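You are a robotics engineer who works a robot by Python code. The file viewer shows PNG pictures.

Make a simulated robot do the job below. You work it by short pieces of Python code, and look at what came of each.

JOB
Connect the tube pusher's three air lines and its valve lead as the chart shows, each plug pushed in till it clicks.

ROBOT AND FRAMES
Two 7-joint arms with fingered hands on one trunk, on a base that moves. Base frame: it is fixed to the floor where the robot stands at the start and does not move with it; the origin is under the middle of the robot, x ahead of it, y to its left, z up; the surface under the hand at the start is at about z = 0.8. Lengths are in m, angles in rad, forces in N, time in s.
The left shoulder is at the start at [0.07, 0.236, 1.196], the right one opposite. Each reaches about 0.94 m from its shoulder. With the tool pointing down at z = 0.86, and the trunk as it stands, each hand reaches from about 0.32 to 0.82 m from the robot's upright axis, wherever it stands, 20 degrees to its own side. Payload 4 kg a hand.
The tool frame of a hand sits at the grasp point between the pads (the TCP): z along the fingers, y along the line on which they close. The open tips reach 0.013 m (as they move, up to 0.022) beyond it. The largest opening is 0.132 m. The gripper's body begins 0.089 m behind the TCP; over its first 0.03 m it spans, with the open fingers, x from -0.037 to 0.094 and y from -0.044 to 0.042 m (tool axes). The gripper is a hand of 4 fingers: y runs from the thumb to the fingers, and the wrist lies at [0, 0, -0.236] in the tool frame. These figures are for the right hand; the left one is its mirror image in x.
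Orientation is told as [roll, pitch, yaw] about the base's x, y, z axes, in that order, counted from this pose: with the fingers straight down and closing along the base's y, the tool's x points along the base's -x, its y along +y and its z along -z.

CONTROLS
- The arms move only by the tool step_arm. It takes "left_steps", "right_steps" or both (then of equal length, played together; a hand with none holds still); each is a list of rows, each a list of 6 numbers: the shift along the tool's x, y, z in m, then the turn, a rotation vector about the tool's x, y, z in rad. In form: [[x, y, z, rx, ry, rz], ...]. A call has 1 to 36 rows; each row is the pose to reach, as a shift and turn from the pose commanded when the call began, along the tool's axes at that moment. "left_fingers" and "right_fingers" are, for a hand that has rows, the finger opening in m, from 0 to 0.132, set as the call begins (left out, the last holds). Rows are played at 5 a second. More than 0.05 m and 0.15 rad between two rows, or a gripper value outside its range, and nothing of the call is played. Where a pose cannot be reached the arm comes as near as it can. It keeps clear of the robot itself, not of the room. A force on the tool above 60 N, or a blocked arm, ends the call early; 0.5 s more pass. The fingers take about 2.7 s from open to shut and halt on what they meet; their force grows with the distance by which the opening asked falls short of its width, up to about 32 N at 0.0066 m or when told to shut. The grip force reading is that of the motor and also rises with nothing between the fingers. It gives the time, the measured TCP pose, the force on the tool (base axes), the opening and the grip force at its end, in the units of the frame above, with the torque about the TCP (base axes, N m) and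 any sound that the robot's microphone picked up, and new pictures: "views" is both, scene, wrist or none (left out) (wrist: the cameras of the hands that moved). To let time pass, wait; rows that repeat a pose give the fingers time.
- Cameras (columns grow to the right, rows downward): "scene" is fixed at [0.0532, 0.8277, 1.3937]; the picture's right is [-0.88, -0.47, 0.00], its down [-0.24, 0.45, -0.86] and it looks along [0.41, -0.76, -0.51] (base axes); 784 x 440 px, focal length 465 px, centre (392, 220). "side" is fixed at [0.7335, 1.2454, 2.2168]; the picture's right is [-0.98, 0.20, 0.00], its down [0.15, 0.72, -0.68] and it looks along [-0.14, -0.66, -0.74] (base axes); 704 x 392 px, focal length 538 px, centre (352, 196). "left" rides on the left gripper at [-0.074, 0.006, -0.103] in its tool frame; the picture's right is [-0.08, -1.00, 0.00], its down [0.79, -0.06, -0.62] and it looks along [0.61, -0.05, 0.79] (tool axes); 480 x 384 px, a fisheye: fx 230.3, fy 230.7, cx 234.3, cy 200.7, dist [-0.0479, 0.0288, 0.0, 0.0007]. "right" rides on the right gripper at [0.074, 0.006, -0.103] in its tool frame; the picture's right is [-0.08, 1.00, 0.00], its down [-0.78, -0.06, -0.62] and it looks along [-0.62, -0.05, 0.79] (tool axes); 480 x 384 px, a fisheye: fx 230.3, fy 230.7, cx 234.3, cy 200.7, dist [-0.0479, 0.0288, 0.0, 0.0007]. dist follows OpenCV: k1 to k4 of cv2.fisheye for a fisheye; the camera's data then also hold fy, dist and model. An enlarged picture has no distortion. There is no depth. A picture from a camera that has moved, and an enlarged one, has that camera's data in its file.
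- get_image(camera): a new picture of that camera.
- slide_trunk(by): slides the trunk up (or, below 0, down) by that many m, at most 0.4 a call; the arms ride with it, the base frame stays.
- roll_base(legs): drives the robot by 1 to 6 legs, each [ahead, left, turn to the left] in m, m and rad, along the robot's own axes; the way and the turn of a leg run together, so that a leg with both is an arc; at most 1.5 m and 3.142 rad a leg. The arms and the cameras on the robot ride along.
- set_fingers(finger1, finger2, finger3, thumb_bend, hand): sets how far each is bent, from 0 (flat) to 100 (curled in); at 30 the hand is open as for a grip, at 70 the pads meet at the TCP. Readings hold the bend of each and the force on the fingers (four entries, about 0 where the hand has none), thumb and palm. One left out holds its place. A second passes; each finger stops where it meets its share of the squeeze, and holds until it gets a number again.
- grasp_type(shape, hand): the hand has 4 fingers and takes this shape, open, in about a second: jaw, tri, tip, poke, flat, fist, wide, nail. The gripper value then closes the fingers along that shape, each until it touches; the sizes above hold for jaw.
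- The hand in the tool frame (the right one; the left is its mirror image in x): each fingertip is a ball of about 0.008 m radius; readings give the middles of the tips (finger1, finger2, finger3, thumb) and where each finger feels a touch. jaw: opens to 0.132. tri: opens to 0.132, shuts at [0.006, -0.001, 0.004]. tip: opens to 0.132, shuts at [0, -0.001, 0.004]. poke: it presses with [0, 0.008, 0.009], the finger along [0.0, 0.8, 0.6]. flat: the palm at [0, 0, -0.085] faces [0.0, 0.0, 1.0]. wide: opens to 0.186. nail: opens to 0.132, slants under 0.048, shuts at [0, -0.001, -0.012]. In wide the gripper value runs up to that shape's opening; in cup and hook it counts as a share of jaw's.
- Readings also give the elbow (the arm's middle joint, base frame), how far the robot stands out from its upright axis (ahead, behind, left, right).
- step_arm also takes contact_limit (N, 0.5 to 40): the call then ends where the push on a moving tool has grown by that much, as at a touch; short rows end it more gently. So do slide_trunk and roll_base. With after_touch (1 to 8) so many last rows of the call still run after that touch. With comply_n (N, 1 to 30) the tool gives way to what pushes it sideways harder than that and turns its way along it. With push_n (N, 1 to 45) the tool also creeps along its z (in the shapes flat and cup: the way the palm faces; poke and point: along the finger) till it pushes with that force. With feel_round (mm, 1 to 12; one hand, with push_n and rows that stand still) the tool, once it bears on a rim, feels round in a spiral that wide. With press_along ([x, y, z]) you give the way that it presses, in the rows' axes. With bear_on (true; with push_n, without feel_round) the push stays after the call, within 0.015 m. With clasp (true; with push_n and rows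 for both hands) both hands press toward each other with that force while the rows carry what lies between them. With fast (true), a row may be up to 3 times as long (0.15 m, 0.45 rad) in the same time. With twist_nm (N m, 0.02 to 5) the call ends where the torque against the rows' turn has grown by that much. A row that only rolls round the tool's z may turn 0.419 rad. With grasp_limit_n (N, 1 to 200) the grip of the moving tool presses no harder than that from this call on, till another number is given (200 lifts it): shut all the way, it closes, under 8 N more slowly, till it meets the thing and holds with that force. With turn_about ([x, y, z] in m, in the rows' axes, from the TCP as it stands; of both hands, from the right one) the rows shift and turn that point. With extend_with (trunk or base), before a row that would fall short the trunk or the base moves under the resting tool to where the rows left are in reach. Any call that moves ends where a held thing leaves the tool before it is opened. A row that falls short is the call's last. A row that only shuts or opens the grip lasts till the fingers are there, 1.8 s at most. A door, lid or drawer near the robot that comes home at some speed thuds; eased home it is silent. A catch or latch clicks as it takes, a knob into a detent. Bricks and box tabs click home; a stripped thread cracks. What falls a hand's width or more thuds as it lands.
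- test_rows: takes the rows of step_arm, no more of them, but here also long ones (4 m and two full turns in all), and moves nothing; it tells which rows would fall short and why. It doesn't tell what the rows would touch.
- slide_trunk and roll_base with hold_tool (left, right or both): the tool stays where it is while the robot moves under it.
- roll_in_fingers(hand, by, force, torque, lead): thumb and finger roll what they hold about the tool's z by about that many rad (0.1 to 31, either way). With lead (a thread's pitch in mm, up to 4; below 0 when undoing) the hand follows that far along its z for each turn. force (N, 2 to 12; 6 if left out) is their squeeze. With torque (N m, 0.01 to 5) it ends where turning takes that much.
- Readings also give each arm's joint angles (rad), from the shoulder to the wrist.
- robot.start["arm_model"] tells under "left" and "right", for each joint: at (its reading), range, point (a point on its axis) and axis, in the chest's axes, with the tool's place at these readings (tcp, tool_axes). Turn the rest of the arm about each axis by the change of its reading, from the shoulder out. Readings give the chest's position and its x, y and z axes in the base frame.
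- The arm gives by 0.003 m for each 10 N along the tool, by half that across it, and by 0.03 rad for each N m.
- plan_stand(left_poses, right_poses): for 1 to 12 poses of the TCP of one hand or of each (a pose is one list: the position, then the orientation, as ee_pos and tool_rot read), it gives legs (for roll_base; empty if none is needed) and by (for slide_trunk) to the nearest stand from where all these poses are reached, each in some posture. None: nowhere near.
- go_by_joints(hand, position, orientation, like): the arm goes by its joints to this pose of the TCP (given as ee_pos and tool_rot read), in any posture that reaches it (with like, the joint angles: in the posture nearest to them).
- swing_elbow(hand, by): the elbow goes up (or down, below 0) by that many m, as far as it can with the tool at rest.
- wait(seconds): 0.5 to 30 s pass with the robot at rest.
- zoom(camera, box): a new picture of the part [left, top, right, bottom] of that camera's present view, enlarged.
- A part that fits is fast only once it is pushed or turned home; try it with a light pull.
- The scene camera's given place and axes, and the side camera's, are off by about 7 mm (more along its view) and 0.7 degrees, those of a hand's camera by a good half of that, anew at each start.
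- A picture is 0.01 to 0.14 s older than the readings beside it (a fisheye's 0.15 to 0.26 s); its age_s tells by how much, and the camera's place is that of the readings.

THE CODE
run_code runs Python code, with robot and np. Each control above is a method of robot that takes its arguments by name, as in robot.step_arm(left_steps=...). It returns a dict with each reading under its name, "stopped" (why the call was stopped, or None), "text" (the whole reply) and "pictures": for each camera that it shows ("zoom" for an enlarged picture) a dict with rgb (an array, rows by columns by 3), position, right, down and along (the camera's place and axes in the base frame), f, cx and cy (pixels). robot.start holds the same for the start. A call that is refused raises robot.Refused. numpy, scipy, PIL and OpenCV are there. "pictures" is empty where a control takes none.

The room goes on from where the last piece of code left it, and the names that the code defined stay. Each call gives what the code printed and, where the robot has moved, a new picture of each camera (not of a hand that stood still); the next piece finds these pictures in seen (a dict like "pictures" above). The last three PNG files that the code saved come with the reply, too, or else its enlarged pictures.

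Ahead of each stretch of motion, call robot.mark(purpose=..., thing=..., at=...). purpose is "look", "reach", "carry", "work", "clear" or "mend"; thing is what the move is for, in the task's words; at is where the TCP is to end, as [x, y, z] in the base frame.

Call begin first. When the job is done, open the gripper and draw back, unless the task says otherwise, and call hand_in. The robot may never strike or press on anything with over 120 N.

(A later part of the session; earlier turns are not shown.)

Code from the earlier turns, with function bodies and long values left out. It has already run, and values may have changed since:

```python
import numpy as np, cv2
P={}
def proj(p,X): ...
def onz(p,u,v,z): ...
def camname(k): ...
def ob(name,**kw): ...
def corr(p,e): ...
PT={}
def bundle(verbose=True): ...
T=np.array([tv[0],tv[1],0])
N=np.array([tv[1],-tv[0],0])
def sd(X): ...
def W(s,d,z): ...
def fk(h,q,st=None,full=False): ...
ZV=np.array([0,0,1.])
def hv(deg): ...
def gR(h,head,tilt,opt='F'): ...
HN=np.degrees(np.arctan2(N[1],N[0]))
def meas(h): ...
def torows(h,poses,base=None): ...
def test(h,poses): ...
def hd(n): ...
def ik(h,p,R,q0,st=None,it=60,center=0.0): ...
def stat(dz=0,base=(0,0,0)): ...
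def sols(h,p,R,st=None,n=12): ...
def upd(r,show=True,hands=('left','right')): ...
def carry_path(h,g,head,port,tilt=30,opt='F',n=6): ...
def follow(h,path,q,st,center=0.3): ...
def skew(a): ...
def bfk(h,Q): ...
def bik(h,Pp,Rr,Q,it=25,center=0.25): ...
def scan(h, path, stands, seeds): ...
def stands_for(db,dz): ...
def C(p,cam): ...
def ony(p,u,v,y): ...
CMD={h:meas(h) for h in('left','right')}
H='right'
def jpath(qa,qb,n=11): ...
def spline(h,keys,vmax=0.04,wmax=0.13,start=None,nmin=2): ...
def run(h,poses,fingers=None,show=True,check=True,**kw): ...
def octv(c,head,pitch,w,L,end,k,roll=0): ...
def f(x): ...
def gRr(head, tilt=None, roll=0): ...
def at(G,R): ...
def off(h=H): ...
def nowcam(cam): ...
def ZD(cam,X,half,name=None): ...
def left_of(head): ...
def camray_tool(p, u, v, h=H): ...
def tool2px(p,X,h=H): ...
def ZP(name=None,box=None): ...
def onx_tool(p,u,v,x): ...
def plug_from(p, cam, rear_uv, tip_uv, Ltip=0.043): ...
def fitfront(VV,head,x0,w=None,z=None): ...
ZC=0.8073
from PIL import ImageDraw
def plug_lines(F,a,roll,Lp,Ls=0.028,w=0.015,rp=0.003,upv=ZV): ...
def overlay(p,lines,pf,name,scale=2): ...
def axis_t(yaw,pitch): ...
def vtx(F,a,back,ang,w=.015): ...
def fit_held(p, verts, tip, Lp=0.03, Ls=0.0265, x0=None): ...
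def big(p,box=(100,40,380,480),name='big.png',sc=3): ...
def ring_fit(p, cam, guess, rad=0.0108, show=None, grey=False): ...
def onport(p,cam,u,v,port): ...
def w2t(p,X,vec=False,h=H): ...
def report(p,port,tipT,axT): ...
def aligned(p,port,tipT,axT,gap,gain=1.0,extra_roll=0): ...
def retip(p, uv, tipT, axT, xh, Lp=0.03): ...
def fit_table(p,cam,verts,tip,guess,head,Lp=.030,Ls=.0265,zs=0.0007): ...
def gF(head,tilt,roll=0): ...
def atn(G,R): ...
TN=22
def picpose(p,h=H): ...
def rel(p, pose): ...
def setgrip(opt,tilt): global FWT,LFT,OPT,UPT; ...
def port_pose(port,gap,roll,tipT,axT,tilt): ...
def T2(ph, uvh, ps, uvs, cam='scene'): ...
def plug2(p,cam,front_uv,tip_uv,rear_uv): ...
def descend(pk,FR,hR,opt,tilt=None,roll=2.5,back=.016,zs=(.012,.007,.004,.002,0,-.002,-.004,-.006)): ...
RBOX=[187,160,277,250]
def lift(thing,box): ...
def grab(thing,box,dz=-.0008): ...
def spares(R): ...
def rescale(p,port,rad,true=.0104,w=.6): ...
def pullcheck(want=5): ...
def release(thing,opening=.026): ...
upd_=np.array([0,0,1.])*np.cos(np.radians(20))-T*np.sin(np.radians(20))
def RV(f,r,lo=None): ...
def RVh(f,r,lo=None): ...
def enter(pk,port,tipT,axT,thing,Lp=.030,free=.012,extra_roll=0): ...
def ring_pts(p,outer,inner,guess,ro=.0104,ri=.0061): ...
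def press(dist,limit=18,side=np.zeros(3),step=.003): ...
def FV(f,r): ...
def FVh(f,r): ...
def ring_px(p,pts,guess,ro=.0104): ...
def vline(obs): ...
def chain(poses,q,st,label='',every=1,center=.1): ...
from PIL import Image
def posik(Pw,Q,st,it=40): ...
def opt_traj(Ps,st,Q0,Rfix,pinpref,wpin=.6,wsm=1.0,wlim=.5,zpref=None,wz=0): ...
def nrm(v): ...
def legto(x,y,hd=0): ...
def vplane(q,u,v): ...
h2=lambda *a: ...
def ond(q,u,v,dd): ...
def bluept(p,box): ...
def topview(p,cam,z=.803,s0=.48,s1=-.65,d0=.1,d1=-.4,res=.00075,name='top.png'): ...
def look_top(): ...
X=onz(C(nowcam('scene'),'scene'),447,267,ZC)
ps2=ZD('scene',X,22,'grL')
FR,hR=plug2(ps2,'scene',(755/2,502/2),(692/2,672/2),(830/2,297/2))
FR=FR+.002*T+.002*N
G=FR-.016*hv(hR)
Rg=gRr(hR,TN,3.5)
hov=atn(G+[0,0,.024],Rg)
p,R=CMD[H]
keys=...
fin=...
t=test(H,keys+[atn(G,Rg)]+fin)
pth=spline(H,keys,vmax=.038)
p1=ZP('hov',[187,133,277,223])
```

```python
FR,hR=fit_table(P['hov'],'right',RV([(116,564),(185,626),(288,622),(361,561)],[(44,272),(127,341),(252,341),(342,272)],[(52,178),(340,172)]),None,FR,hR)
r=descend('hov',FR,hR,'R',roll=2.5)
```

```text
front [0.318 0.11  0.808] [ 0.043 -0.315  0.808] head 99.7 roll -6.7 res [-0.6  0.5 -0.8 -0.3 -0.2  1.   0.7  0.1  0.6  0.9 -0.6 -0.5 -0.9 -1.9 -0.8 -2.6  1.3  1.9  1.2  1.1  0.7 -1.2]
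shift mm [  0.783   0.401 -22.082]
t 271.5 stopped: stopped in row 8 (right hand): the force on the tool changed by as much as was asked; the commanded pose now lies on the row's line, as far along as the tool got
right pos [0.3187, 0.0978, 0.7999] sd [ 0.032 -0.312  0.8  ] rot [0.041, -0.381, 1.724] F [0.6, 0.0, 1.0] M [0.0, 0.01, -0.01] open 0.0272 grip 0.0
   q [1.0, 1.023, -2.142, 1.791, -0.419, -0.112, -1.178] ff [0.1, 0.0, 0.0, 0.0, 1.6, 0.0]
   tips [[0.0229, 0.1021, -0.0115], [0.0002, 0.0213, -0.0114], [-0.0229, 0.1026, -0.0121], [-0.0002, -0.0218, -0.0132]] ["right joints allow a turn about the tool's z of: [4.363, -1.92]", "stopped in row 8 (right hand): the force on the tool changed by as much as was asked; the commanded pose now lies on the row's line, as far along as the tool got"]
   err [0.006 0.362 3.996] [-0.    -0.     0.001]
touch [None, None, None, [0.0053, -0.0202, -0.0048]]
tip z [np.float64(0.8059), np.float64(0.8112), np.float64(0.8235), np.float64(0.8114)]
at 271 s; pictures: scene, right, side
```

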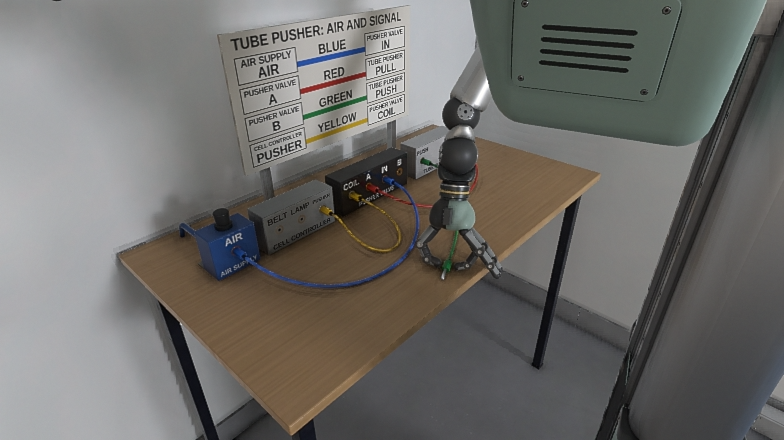

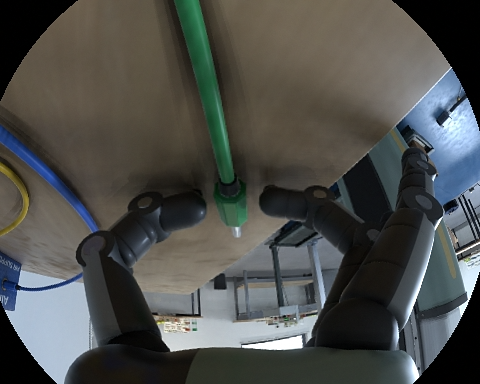

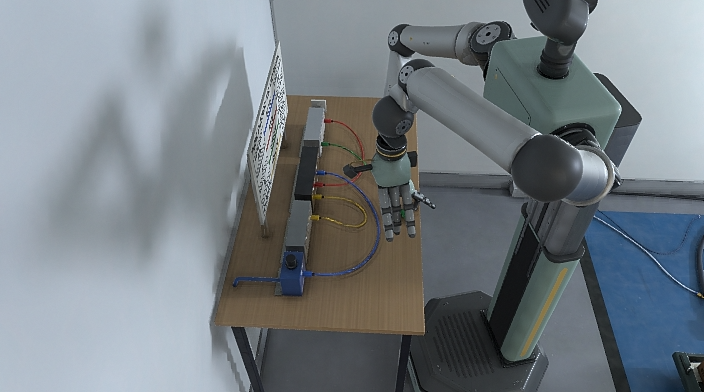

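```python
DEST=PT['B']-.02*N
p1=grab('green air line, left plug to B',RBOX,dz=-.001); B=big(p1,(100,0,380,480),sc=2)
```

```text
t 272.8 stopped: None
right pos [0.3191, 0.096, 0.799] sd [ 0.03  -0.311  0.799] rot [0.041, -0.38, 1.721] F [0.6, 0.3, 1.2] M [0.03, -0.02, 0.0] open 0.0135 grip 3.8
   q [1.0, 1.023, -2.142, 1.787, -0.419, -0.108, -1.18] ff [0.1, 3.6, 0.0, 0.0, 4.5, 0.0]
   tips [[0.0234, 0.0998, -0.0112], [0.0, 0.0122, -0.0125], [-0.0233, 0.099, -0.0094], [-0.0004, -0.0168, -0.0133]] ["right joints allow a turn about the tool's z of: [4.363, -1.92]"]
   err [ 0.4 -1.8  0.1] [-0.001 -0.    -0.003]
touch [None, [0.0004, 0.0058, -0.0115], None, [0.0013, -0.0109, -0.0108]]
t 273.9 stopped: None
right pos [0.3186, 0.0989, 0.8182] sd [ 0.033 -0.312  0.818] rot [0.041, -0.383, 1.721] F [0.4, 0.3, -0.1] M [-0.01, 0.0, 0.01] open 0.0092 grip 14.3
   q [1.033, 1.063, -2.133, 1.852, -0.459, -0.127, -1.168] ff [0.0, 11.9, 0.1, 0.0, 12.0, 0.0]
   tips [[0.0227, 0.0835, 0.0015], [0.0001, 0.0106, -0.0114], [-0.0236, 0.0885, -0.0011], [-0.0001, -0.0159, -0.0126]] ["right joints allow a turn about the tool's z of: [4.363, -1.92]"]
   err [-0.1  1.1 -0.7] [ 0.002  0.    -0.003]
t 274.9 stopped: None
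right pos [0.3182, 0.0985, 0.8186] sd [ 0.032 -0.312  0.819] rot [0.041, -0.381, 1.723] F [-0.4, 0.8, -0.3] M [0.04, 0.02, 0.02] open 0.1059 grip 12.2
   q [1.035, 1.065, -2.133, 1.854, -0.459, -0.126, -1.168] ff [0.0, 12.0, 0.1, 0.1, 12.1, 0.0]
[[0.0233, 0.1032, -0.0131], [0.0001, 0.0106, -0.0114], [-0.0233, 0.1041, -0.0134], [-0.0001, -0.0159, -0.0126]] [0.0, 73.0, 0.0, 90.0] [None, [0.0002, 0.0058, -0.0106], None, [-0.0002, -0.0091, -0.0121]]
at 275 s; pictures: scene, right, side, big.png
```

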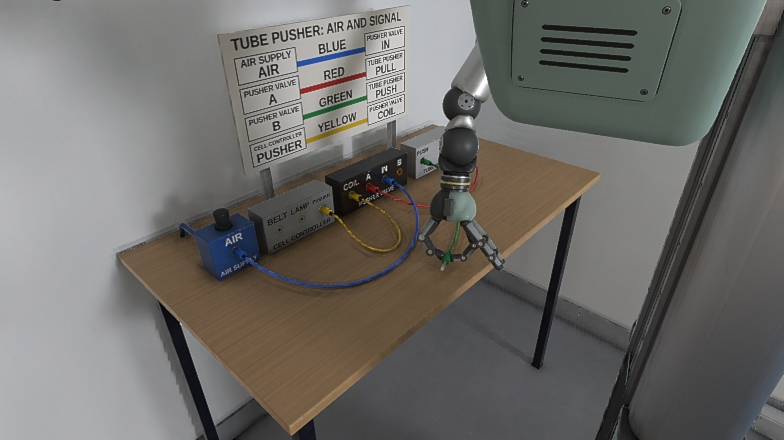

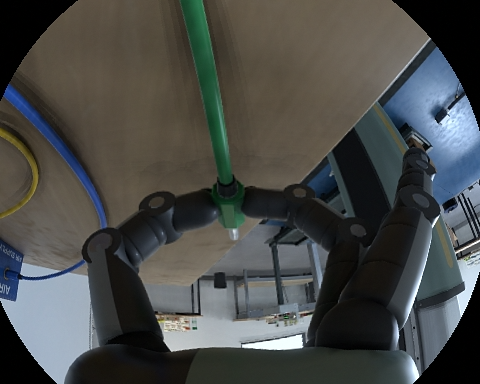

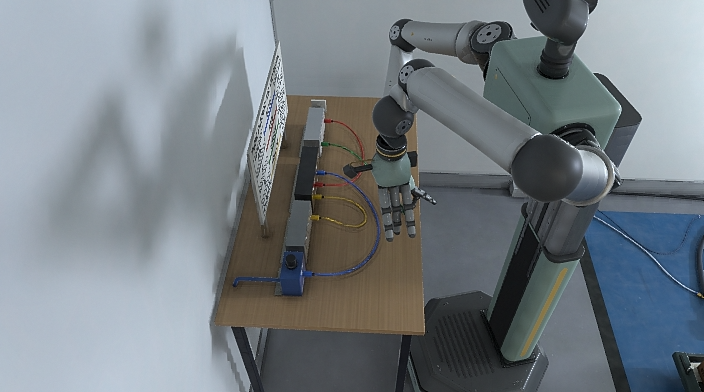

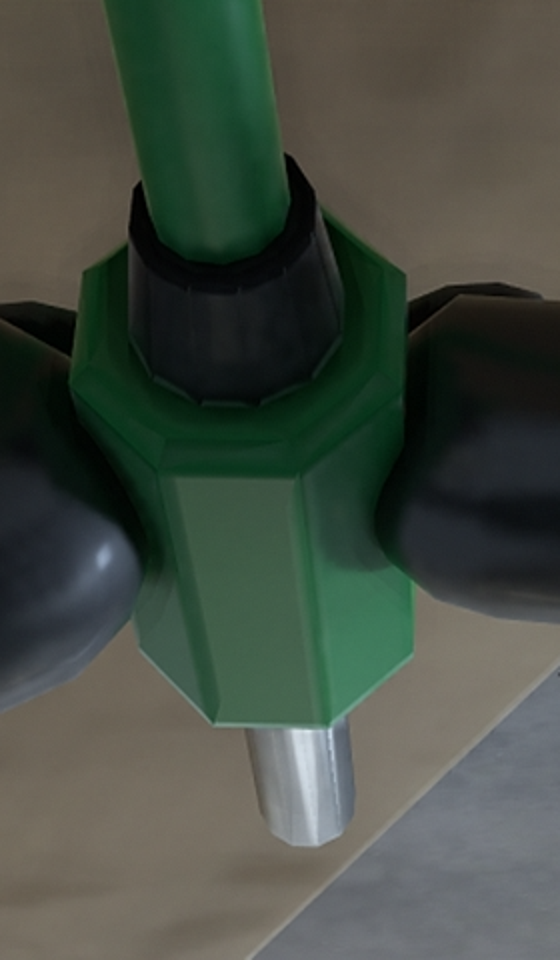

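```python
xh,tipT,axT=fit_held(p1,RVh([(141,652),(216,727),(330,727),(413,654)],[(71,386),(160,473),(302,476),(404,395)],[(81,272),(406,274)]),B(308,806),Lp=.030)
pre=port_pose(PT['B'],.02,26.5,tipT,axT,TN); spares(pre[1])
keys=[atn(W(-.04,-.25,.866),gRr(64,TN,11)),atn(W(-.135,-.16,.876),gRr(16,TN,21)),(pre[0]-.022*N+[0,0,.005],pre[1]),pre]
pth=spline(H,keys,vmax=.026,wmax=.11); pth=pth[:-1]+[(pre[0]-.002*N,pre[1]),pre]; print(len(pth))
robot.mark(purpose='carry',thing='green air line, left plug to B',at=list(map(float,pre[0])))
r=run(H,pth); print(r.get('right_touch'))
p1=ZP('pre',[187,175,277,265]); B=big(p1,(100,0,380,480),sc=2)
port,rad,uv=ring_fit(p1,'right',PT['B'],rad=.0104,show='ring.png')
```

```text
front [-0.015 -0.002 -0.005] rel pinch fwd/left/up mm [16.4 -0.5 -0.8] yaw,pitch,roll [-0.8  1.4 -4.1] res [-1.2 -0.9 -1.1 -0.6  0.2  0.4  1.   0.2 -0.6  1.  -0.2  0.3 -0.4 -0.5  0.2 -2.2  0.9  1.3  0.8  0.9  0.3  0.1]
spares rel plug front fwd/left/up [array([-40.1,  96.3,  41.4]), array([ 3.4, 90.2, 57. ])]
21
t 279.5 stopped: None
right pos [0.5099, -0.1583, 0.8435] sd [-0.167 -0.061  0.844] rot [0.49, -0.322, -0.409] F [-0.2, -0.3, 0.4] M [0.01, 0.0, -0.03] open 0.1059 grip 12.0
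   q [0.827, 1.253, -1.834, 1.286, -0.059, 0.309, 0.494] ff [0.0, 11.9, 0.0, 0.1, 11.8, 0.0]
   tips [[0.0226, 0.1042, -0.0139], [0.0001, 0.0106, -0.0114], [-0.0233, 0.1041, -0.0134], [-0.0001, -0.0159, -0.0126]] ["right joints allow a turn about the tool's z of: [2.618, -3.665]"]
   err [ 0.227 -0.507  0.484] [0.001 0.004 0.004]
[None, [0.0003, 0.0054, -0.0113], None, [0.0002, -0.009, -0.0122]]
ring [-0.173  0.001  0.851] rad 0.01039 n 79 inl 79 px [260.4 379.8]
at 280 s; pictures: scene, right, side, big.png, ring.png
```

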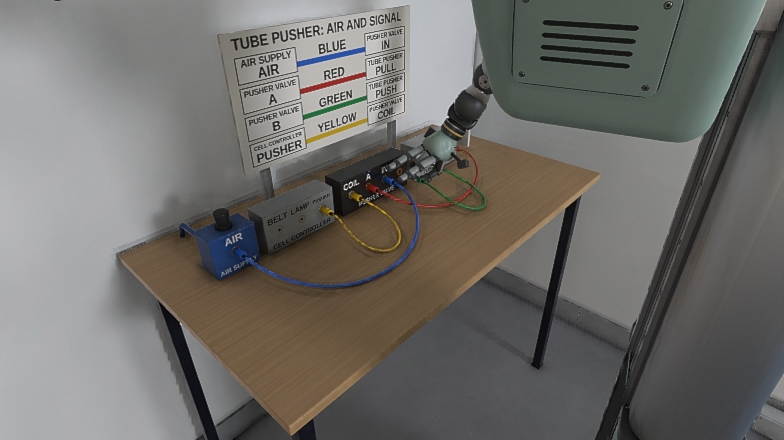

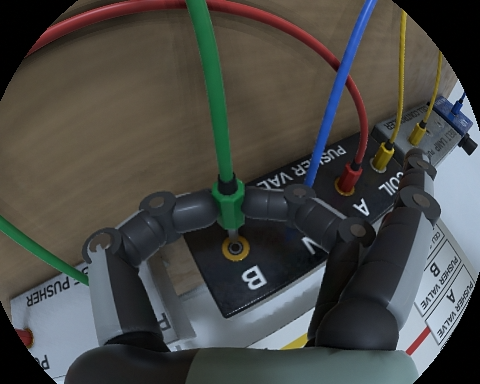

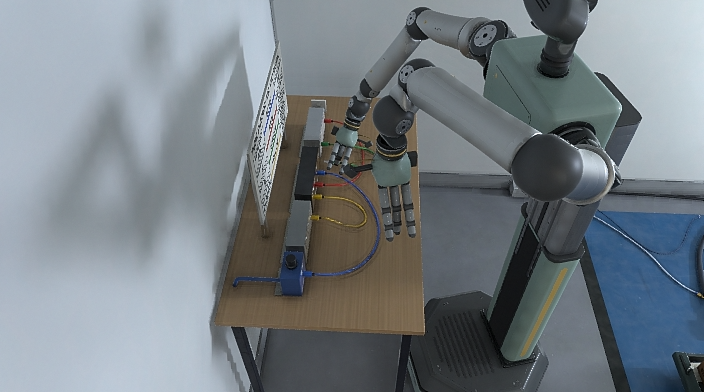

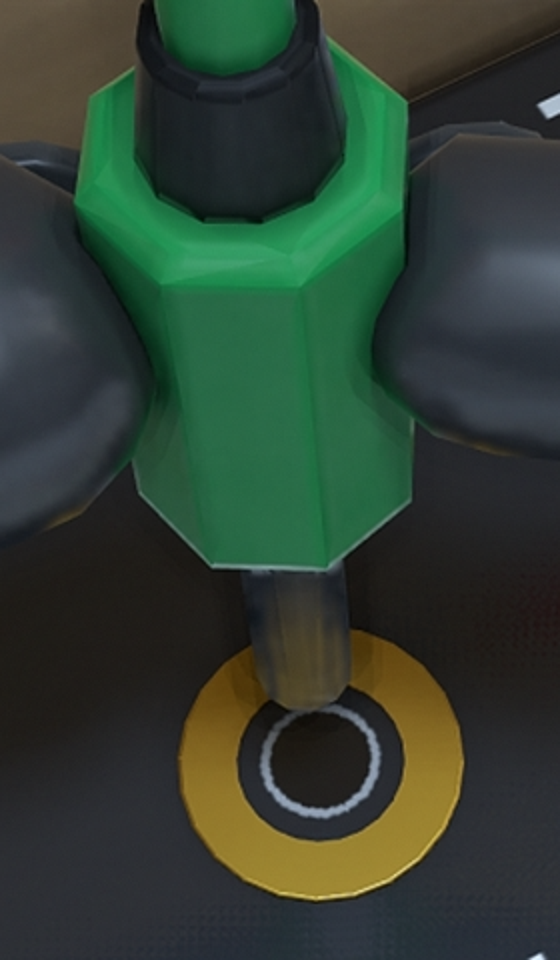

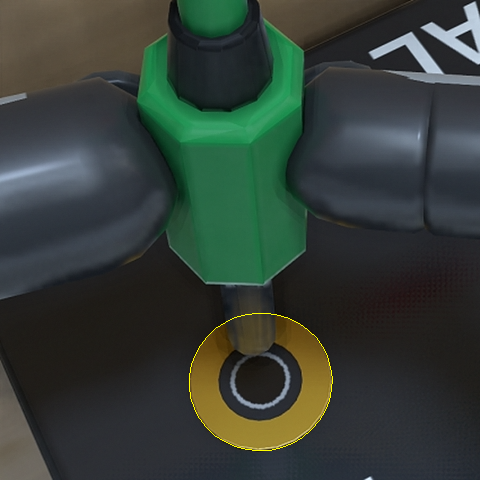

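```python
xh,tipT,axT=fit_held(p1,RVh([(139,491),(213,567),(328,569),(411,498)],[(76,203),(162,286),(302,288),(405,214)],[(89,97),(407,102)]),B(303,671),Lp=.030)
port=rescale(p1,port,rad)
r=enter('pre',port,tipT,axT,'green air line, plug into B',Lp=.030,free=.012)
p1=ZP('in',[187,175,277,265]); B=big(p1,(100,0,380,480),sc=2)
```

```text
front [-0.015 -0.002 -0.006] rel pinch fwd/left/up mm [16.5 -0.6 -0.3] yaw,pitch,roll [-1.3  4.7 -4.6] res [-0.5  0.2 -0.9 -0.9 -0.5 -0.2  0.4  0.3 -0.4  0.8  0.   0.1 -0.1  0.4 -0.2 -1.9  0.5  0.6  1.   0.3  0.6  0.1]
tip rel port  s -0.6  d -18.3  z 0.8 mm;  axis yaw -1.7 pitch 2.7 deg
spares rel plug front fwd/left/up [array([-40.6,  95.9,  44.2]), array([ 3.4, 90.6, 56.4])]
t 281.8 stopped: None
right pos [0.5399, -0.1679, 0.8435] sd [-0.169 -0.03   0.844] rot [0.487, -0.278, -0.382] F [-0.6, -0.1, -0.6] M [0.01, 0.02, 0.0] open 0.1063 grip 11.9
   q [0.885, 1.175, -1.827, 1.14, -0.173, 0.415, 0.483] ff [0.0, 12.4, 0.0, 0.1, 11.5, 0.1]
   tips [[0.0226, 0.1042, -0.0139], [0.0001, 0.0106, -0.0114], [-0.0233, 0.1041, -0.0134], [-0.0001, -0.0159, -0.0126]] ["right joints allow a turn about the tool's z of: [6.283, -3.84]"]
   err [ 1.703 -1.842 -0.712] [0.003 0.001 0.001]
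F.N -0.6 depth by reading 0.0141
at 282 s; pictures: scene, right, side, big.png
```

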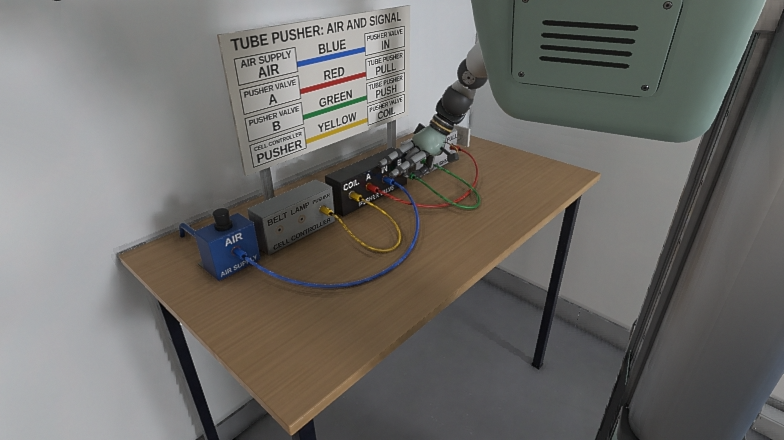

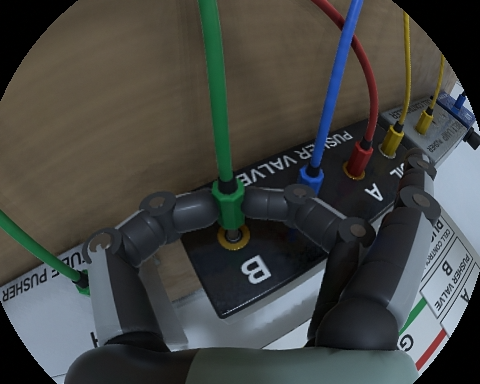

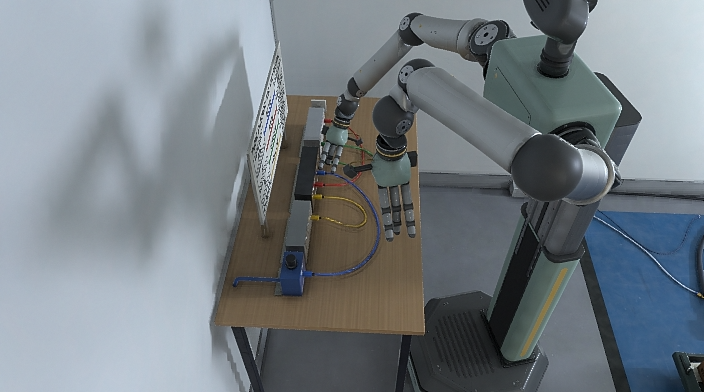

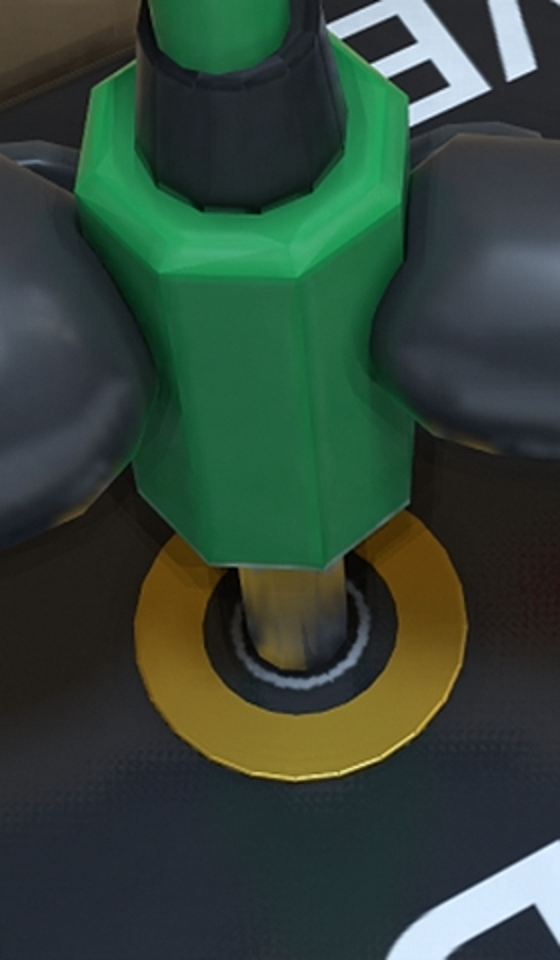

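```python
xh,tipT,axT=fit_held(p1,RVh([(137,489),(209,565),(324,569),(409,502)],[(76,193),(160,274),(300,278),(406,206)],[(91,88),(408,96)]),None,Lp=.030,x0=xh)
port,rad,uv=ring_fit(p1,'right',PT['B'],rad=.0104); port=rescale(p1,port,rad)
report(p1,port,tipT,axT); report(p1,port,xh[:3],axT); report(p1,port,xh[:3]-.0165*axT,axT); spares(CMD[H][1])
```

```text
front [-0.015 -0.002 -0.006] rel pinch fwd/left/up mm [16.3 -0.6 -0.2] yaw,pitch,roll [-1.5  5.9 -5.5] res [-0.5  0.5 -0.5 -0.4 -0.1  0.1  0.6 -0.5 -0.4  0.1  0.1  0.2 -0.1  0.4 -1.  -1.6  0.6  0.5  1.3  0.6]
ring [-0.175  0.001  0.852] rad 0.01025 n 67 inl 67 px [250.2 312. ]
tip rel port  s -0.1  d 10.3  z -0.6 mm;  axis yaw -0.9 pitch 0.9 deg
tip rel port  s 0.3  d -19.7  z -1.1 mm;  axis yaw -0.9 pitch 0.9 deg
tip rel port  s 0.6  d -36.2  z -1.3 mm;  axis yaw -0.9 pitch 0.9 deg
spares rel plug front fwd/left/up [array([-40.4,  96. ,  44.1]), array([ 3.5, 90.7, 56.3])]
at 282 s; pictures: none, as the robot has not moved
```

```python
r=press(.029,side=.0010*ZV-.0004*T)
p1=ZP('in',[187,175,277,265]); B=big(p1,(100,0,380,480),sc=2)
```

```text
t 284.0 stopped: None
right pos [0.5588, -0.1733, 0.8427] sd [-0.169 -0.01   0.843] rot [0.485, -0.271, -0.381] F [-13.0, 5.4, 3.1] M [-0.05, -0.09, -0.02] open 0.1056 grip 13.1
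   q [0.902, 1.112, -1.82, 1.026, -0.213, 0.473, 0.482] ff [0.1, 15.5, 0.0, 0.1, 11.6, 0.0]
   tips [[0.0226, 0.1042, -0.0139], [0.0006, 0.0122, -0.0114], [-0.0233, 0.1041, -0.0134], [0.0004, -0.0154, -0.0138]] ["right joints allow a turn about the tool's z of: [6.283, -3.84]", 'heard: snap']
   err [-7.326  0.576 -2.512] [0.004 0.008 0.001]
F.N -13.9 went 0.0197 heard snap
at 284 s; pictures: scene, right, side, big.png
```

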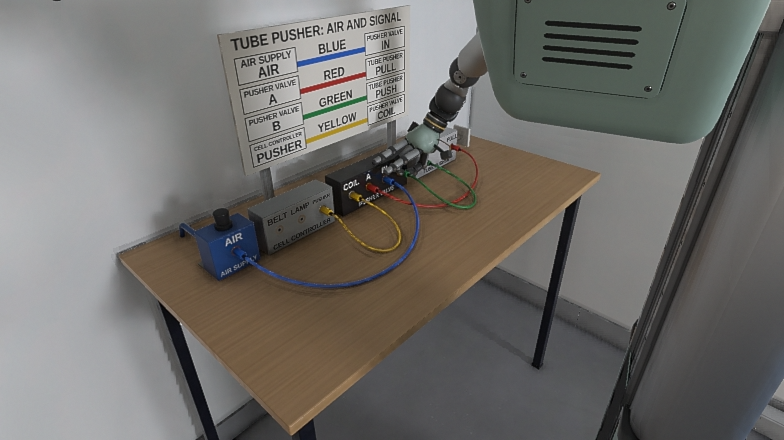

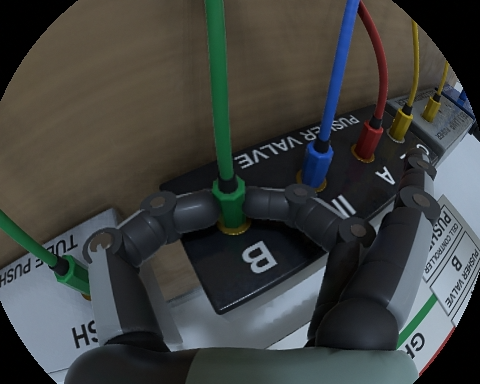

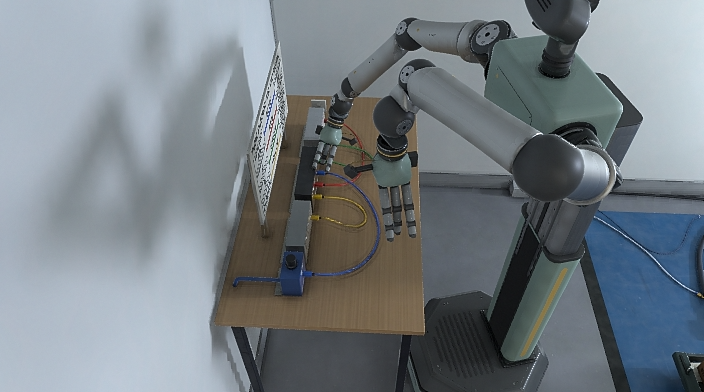

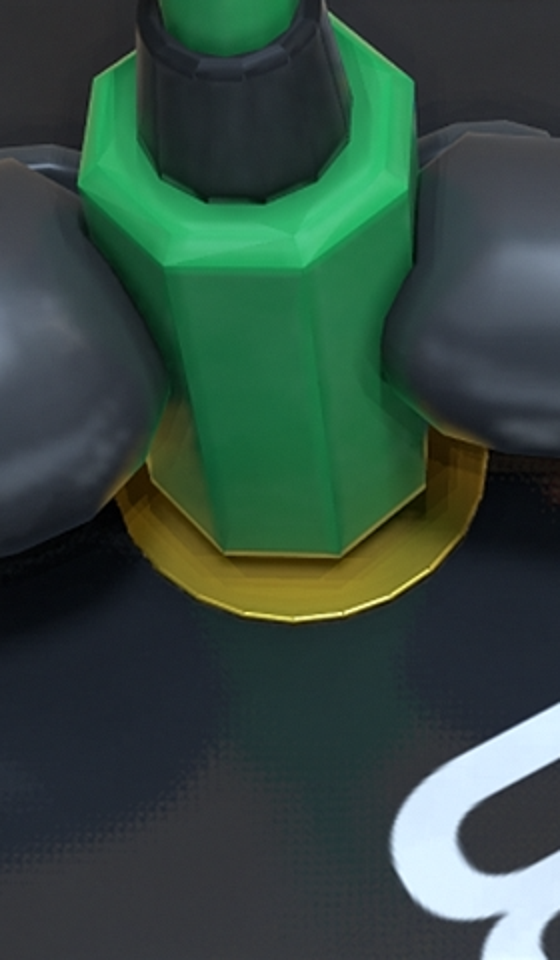

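```python
r=pullcheck(5)
p1=ZP('in',[187,175,277,265]); B=big(p1,(100,0,380,480),sc=2)
```

```text
pull: F.N 6.3 tool moved -0.0003 None None
at 285 s; pictures: scene, side, big.png
```

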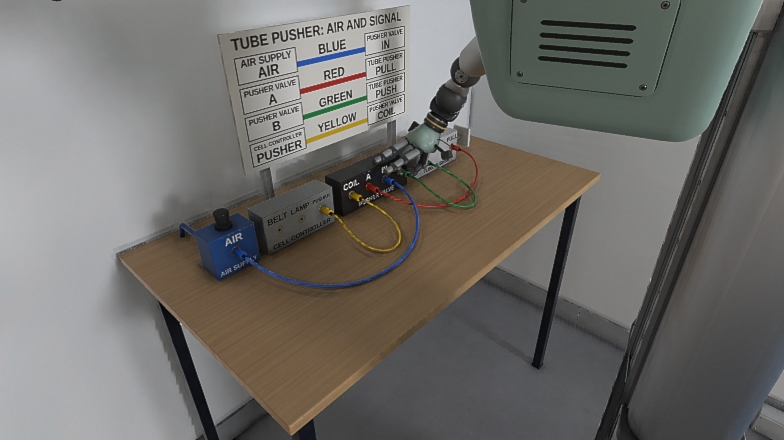

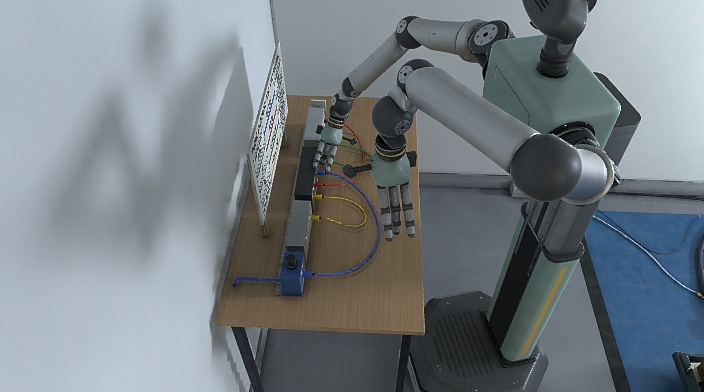

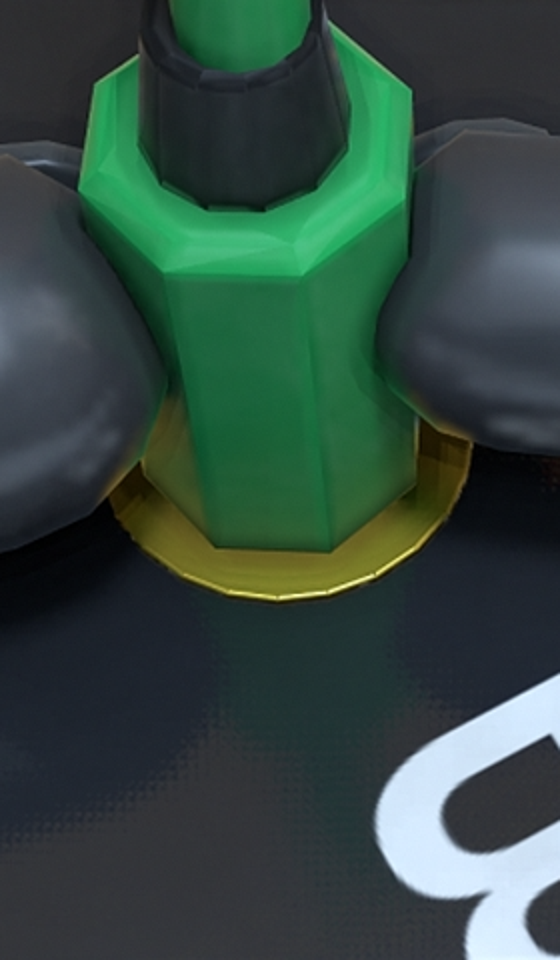

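```python
r=release('green air line, plug in B',.024)
p,R=CMD[H]
park=atn(W(-.12,-.25,1.08),gRr(-10,6,4))
robot.mark(purpose='clear',thing='green air line, plug in B',at=list(map(float,park[0])))
pth=spline(H,[(p+.028*upd_-.008*N,R),atn(W(-.185,-.09,.94),gRr(HN,18,19)),park],vmax=.032)
k=next(i for i,x in enumerate(pth) if x[0][2]>.925)+1; print(len(pth),k)
r=run(H,pth[:k],show=False); print(r['stopped'],r['right_wrist_force'],r.get('heard'))
r=run(H,pth[k:],fingers=.132)
```

```text
released 0.0102 [0.1, 1.0, 0.0, 0.0, 0.6, 0.1] [1.3, -0.3, 0.6] None
11 4
None [0.1, -0.4, -0.3] None
t 288.9 stopped: None
right pos [0.3412, -0.0638, 1.067] sd [-0.119 -0.248  1.067] rot [0.072, -0.104, -0.179] F [-0.5, 0.2, 0.4] M [0.0, 0.03, 0.0] open 0.1291 grip 0.0
   q [1.241, 1.766, -1.539, 2.412, -1.199, -0.197, 0.775] ff [0.0, 0.0, 0.0, 0.0, 0.1, 0.1]
   tips [[0.0232, 0.1028, -0.0126], [-0.0004, 0.0741, 0.0052], [-0.0223, 0.1031, -0.0125], [0.0001, -0.0729, 0.0044]] ["right joints allow a turn about the tool's z of: [2.094, -3.665]"]
   err [ 0.267 -1.338 -1.199] [0.002 0.    0.003]
at 289 s; pictures: scene, right, side
```

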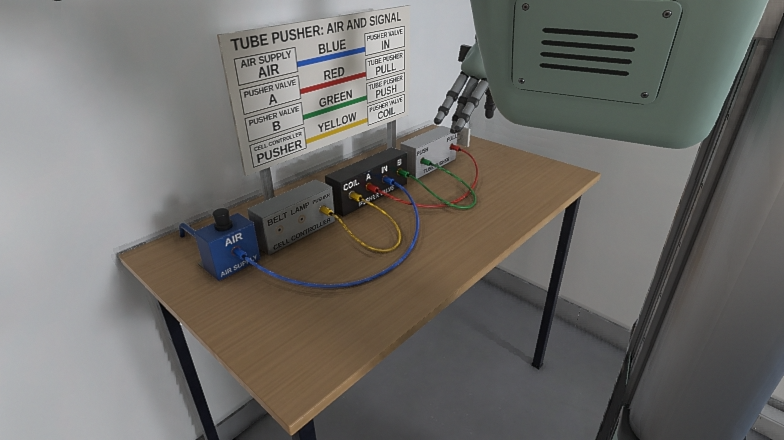

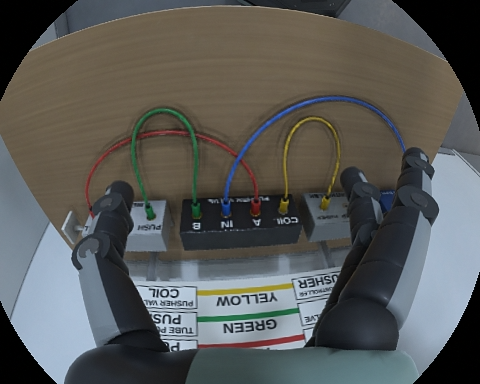

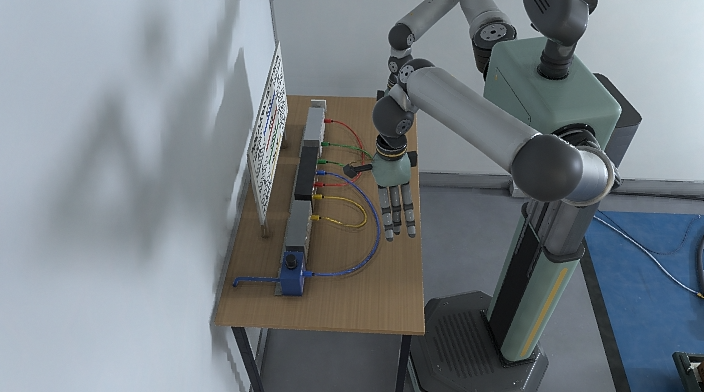

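```python
a=robot.zoom(camera='scene',box=[170,0,560,300])['pictures']['zoom']; Image.fromarray(a['rgb']).resize((1568,880),Image.LANCZOS).save('all.png')
ims=[]
for n in['AIR','PUSHER','COIL','A','IN','B','PUSH','PULL']:
    row=[]
    for cam,half in(('side',9),('scene',12)):
        base=nowcam(cam); u,v=proj(C(base,cam),PT[n]-.01*N)
        z=robot.zoom(camera=cam,box=[int(round(x)) for x in(u-half*1.78,v-half,u+half*1.78,v+half)])['pictures']['zoom']
        im=Image.fromarray(z['rgb']).resize((392,220),Image.LANCZOS); ImageDraw.Draw(im).text((4,4),n+' '+cam,fill='white'); row.append(np.array(im))
    ims.append(np.hstack(row))
Image.fromarray(np.vstack([np.hstack(ims[i:i+2]) for i in range(0,8,2)])).save('plugs.png')
z=robot.zoom(camera='right',box=[130,120,350,290])['pictures']['zoom']; Image.fromarray(z['rgb'][::-1,::-1]).resize((960,960),Image.LANCZOS).save('hand.png')
```

```text
at 289 s; pictures: all.png, plugs.png, hand.png
```

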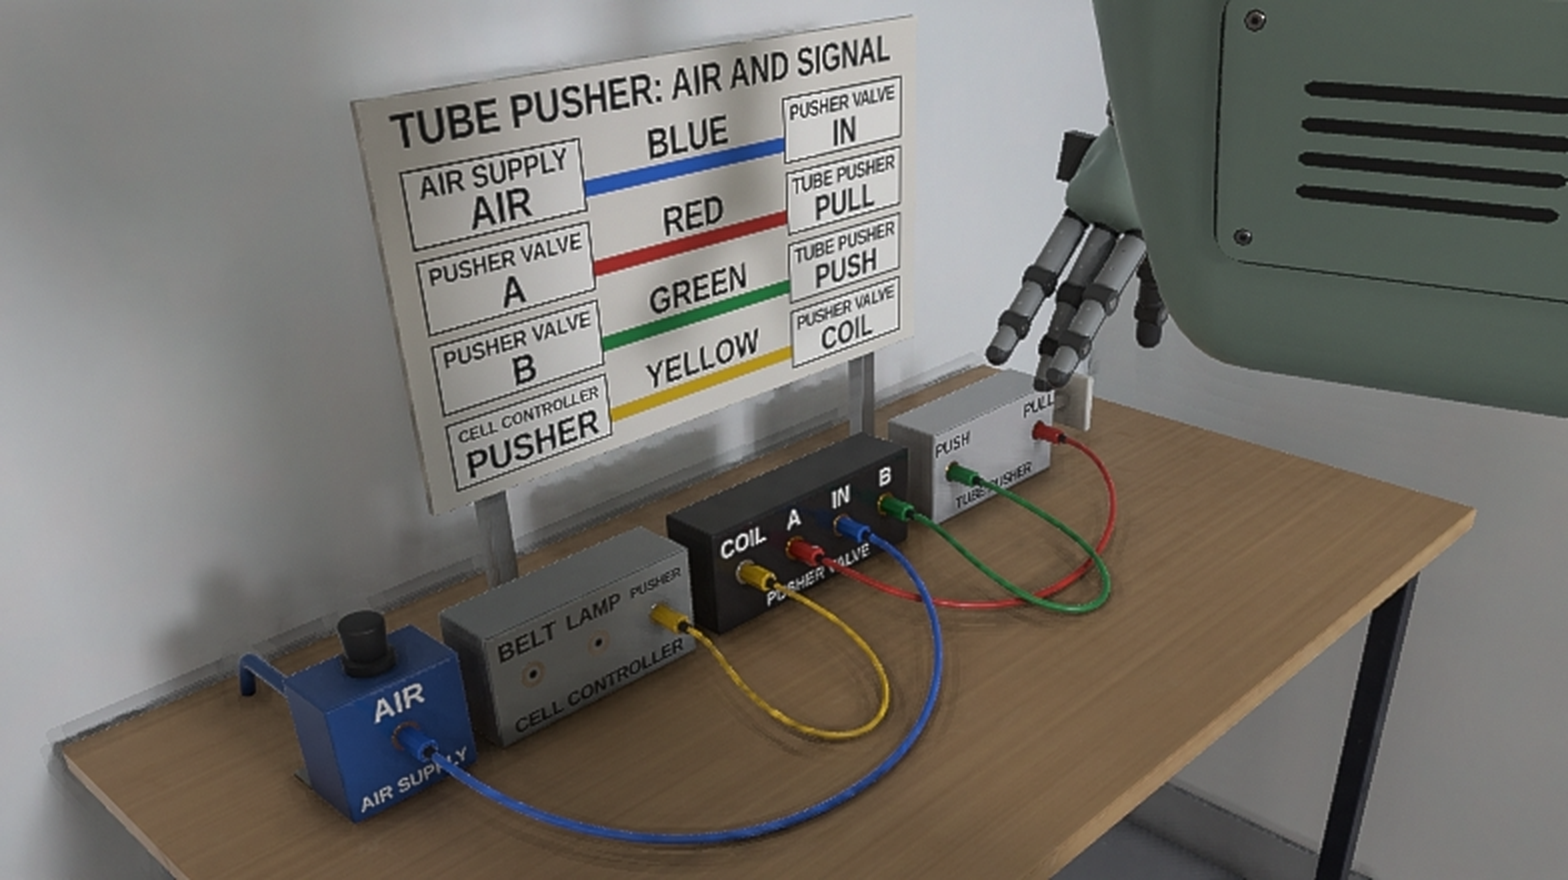

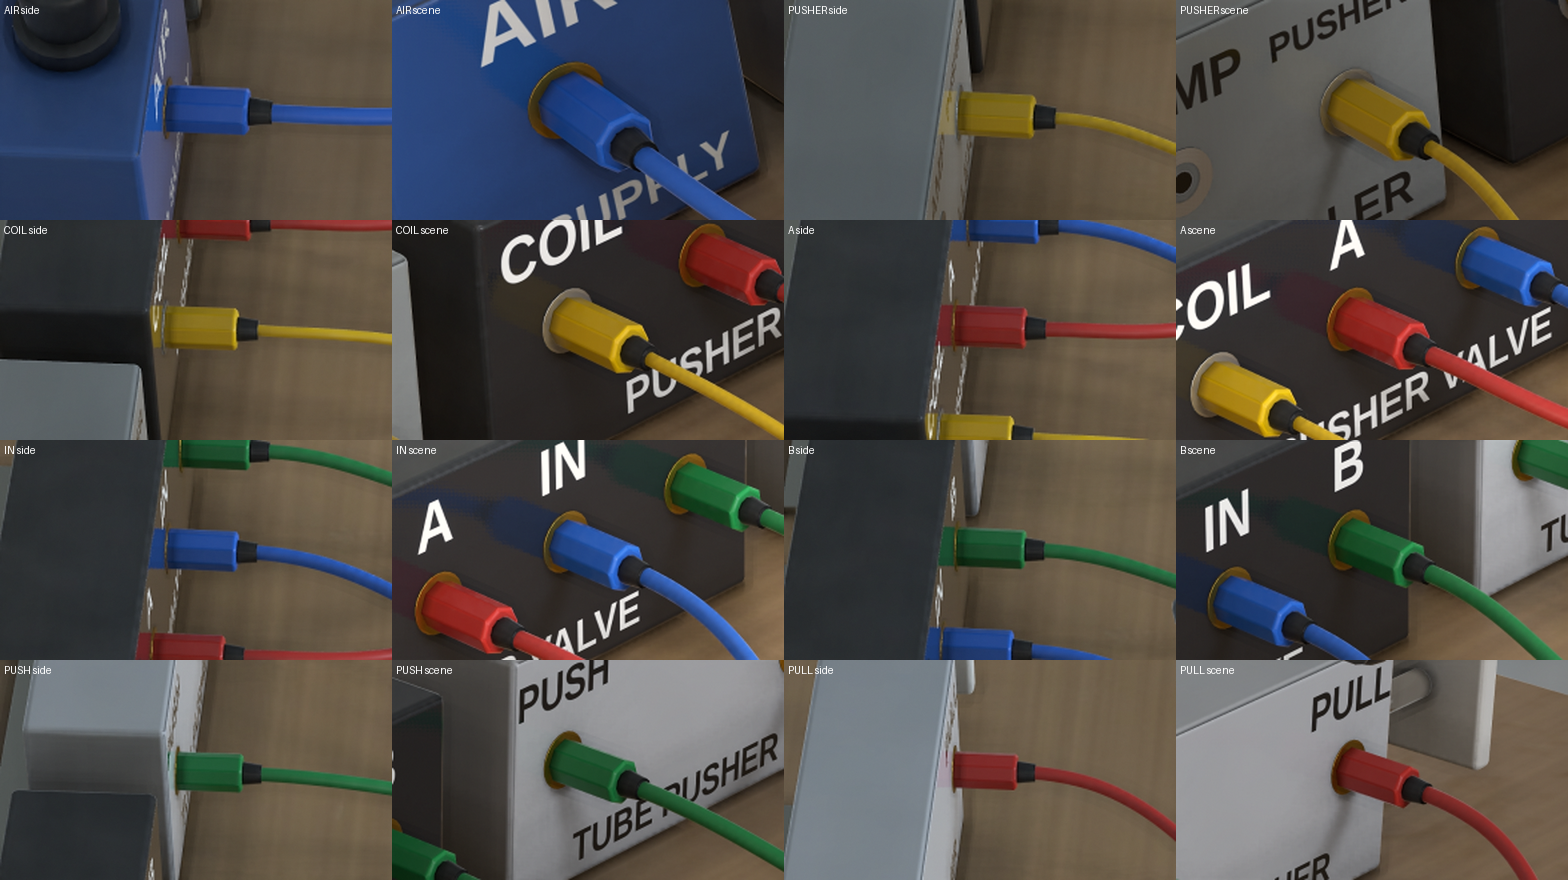

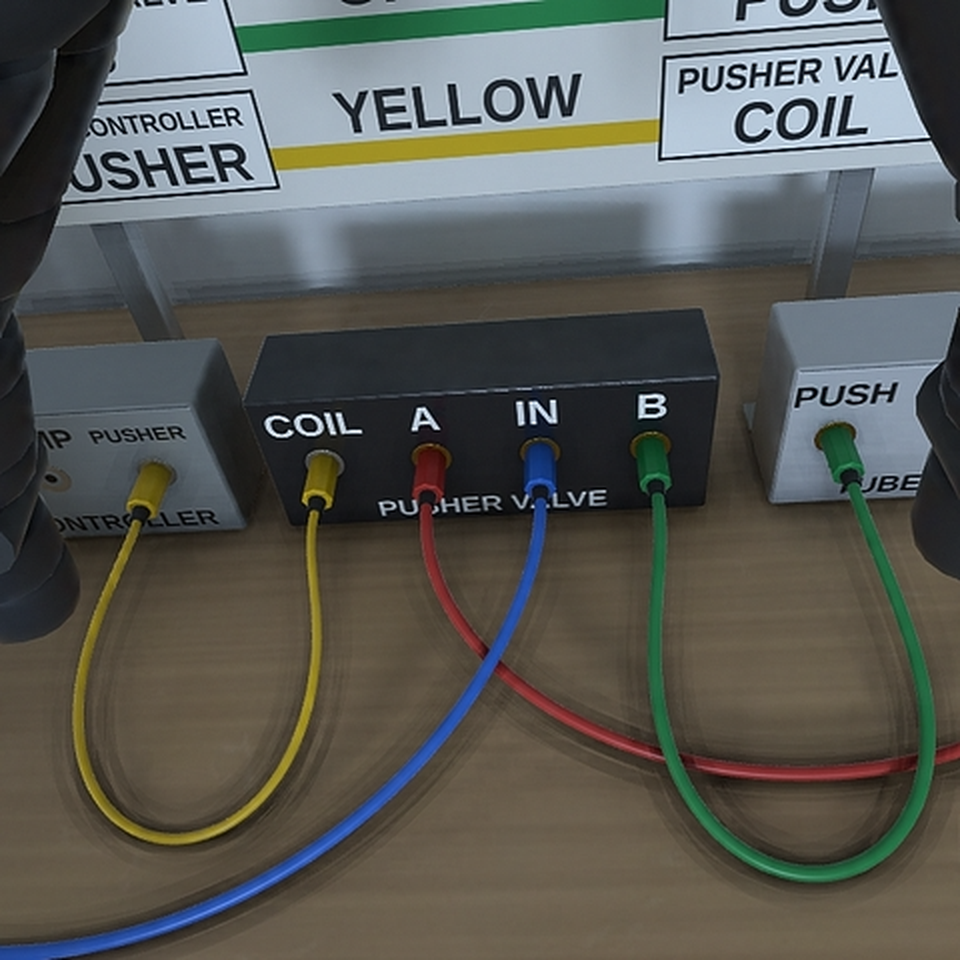

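Request:
hand_in()

```text
Handed in.
```

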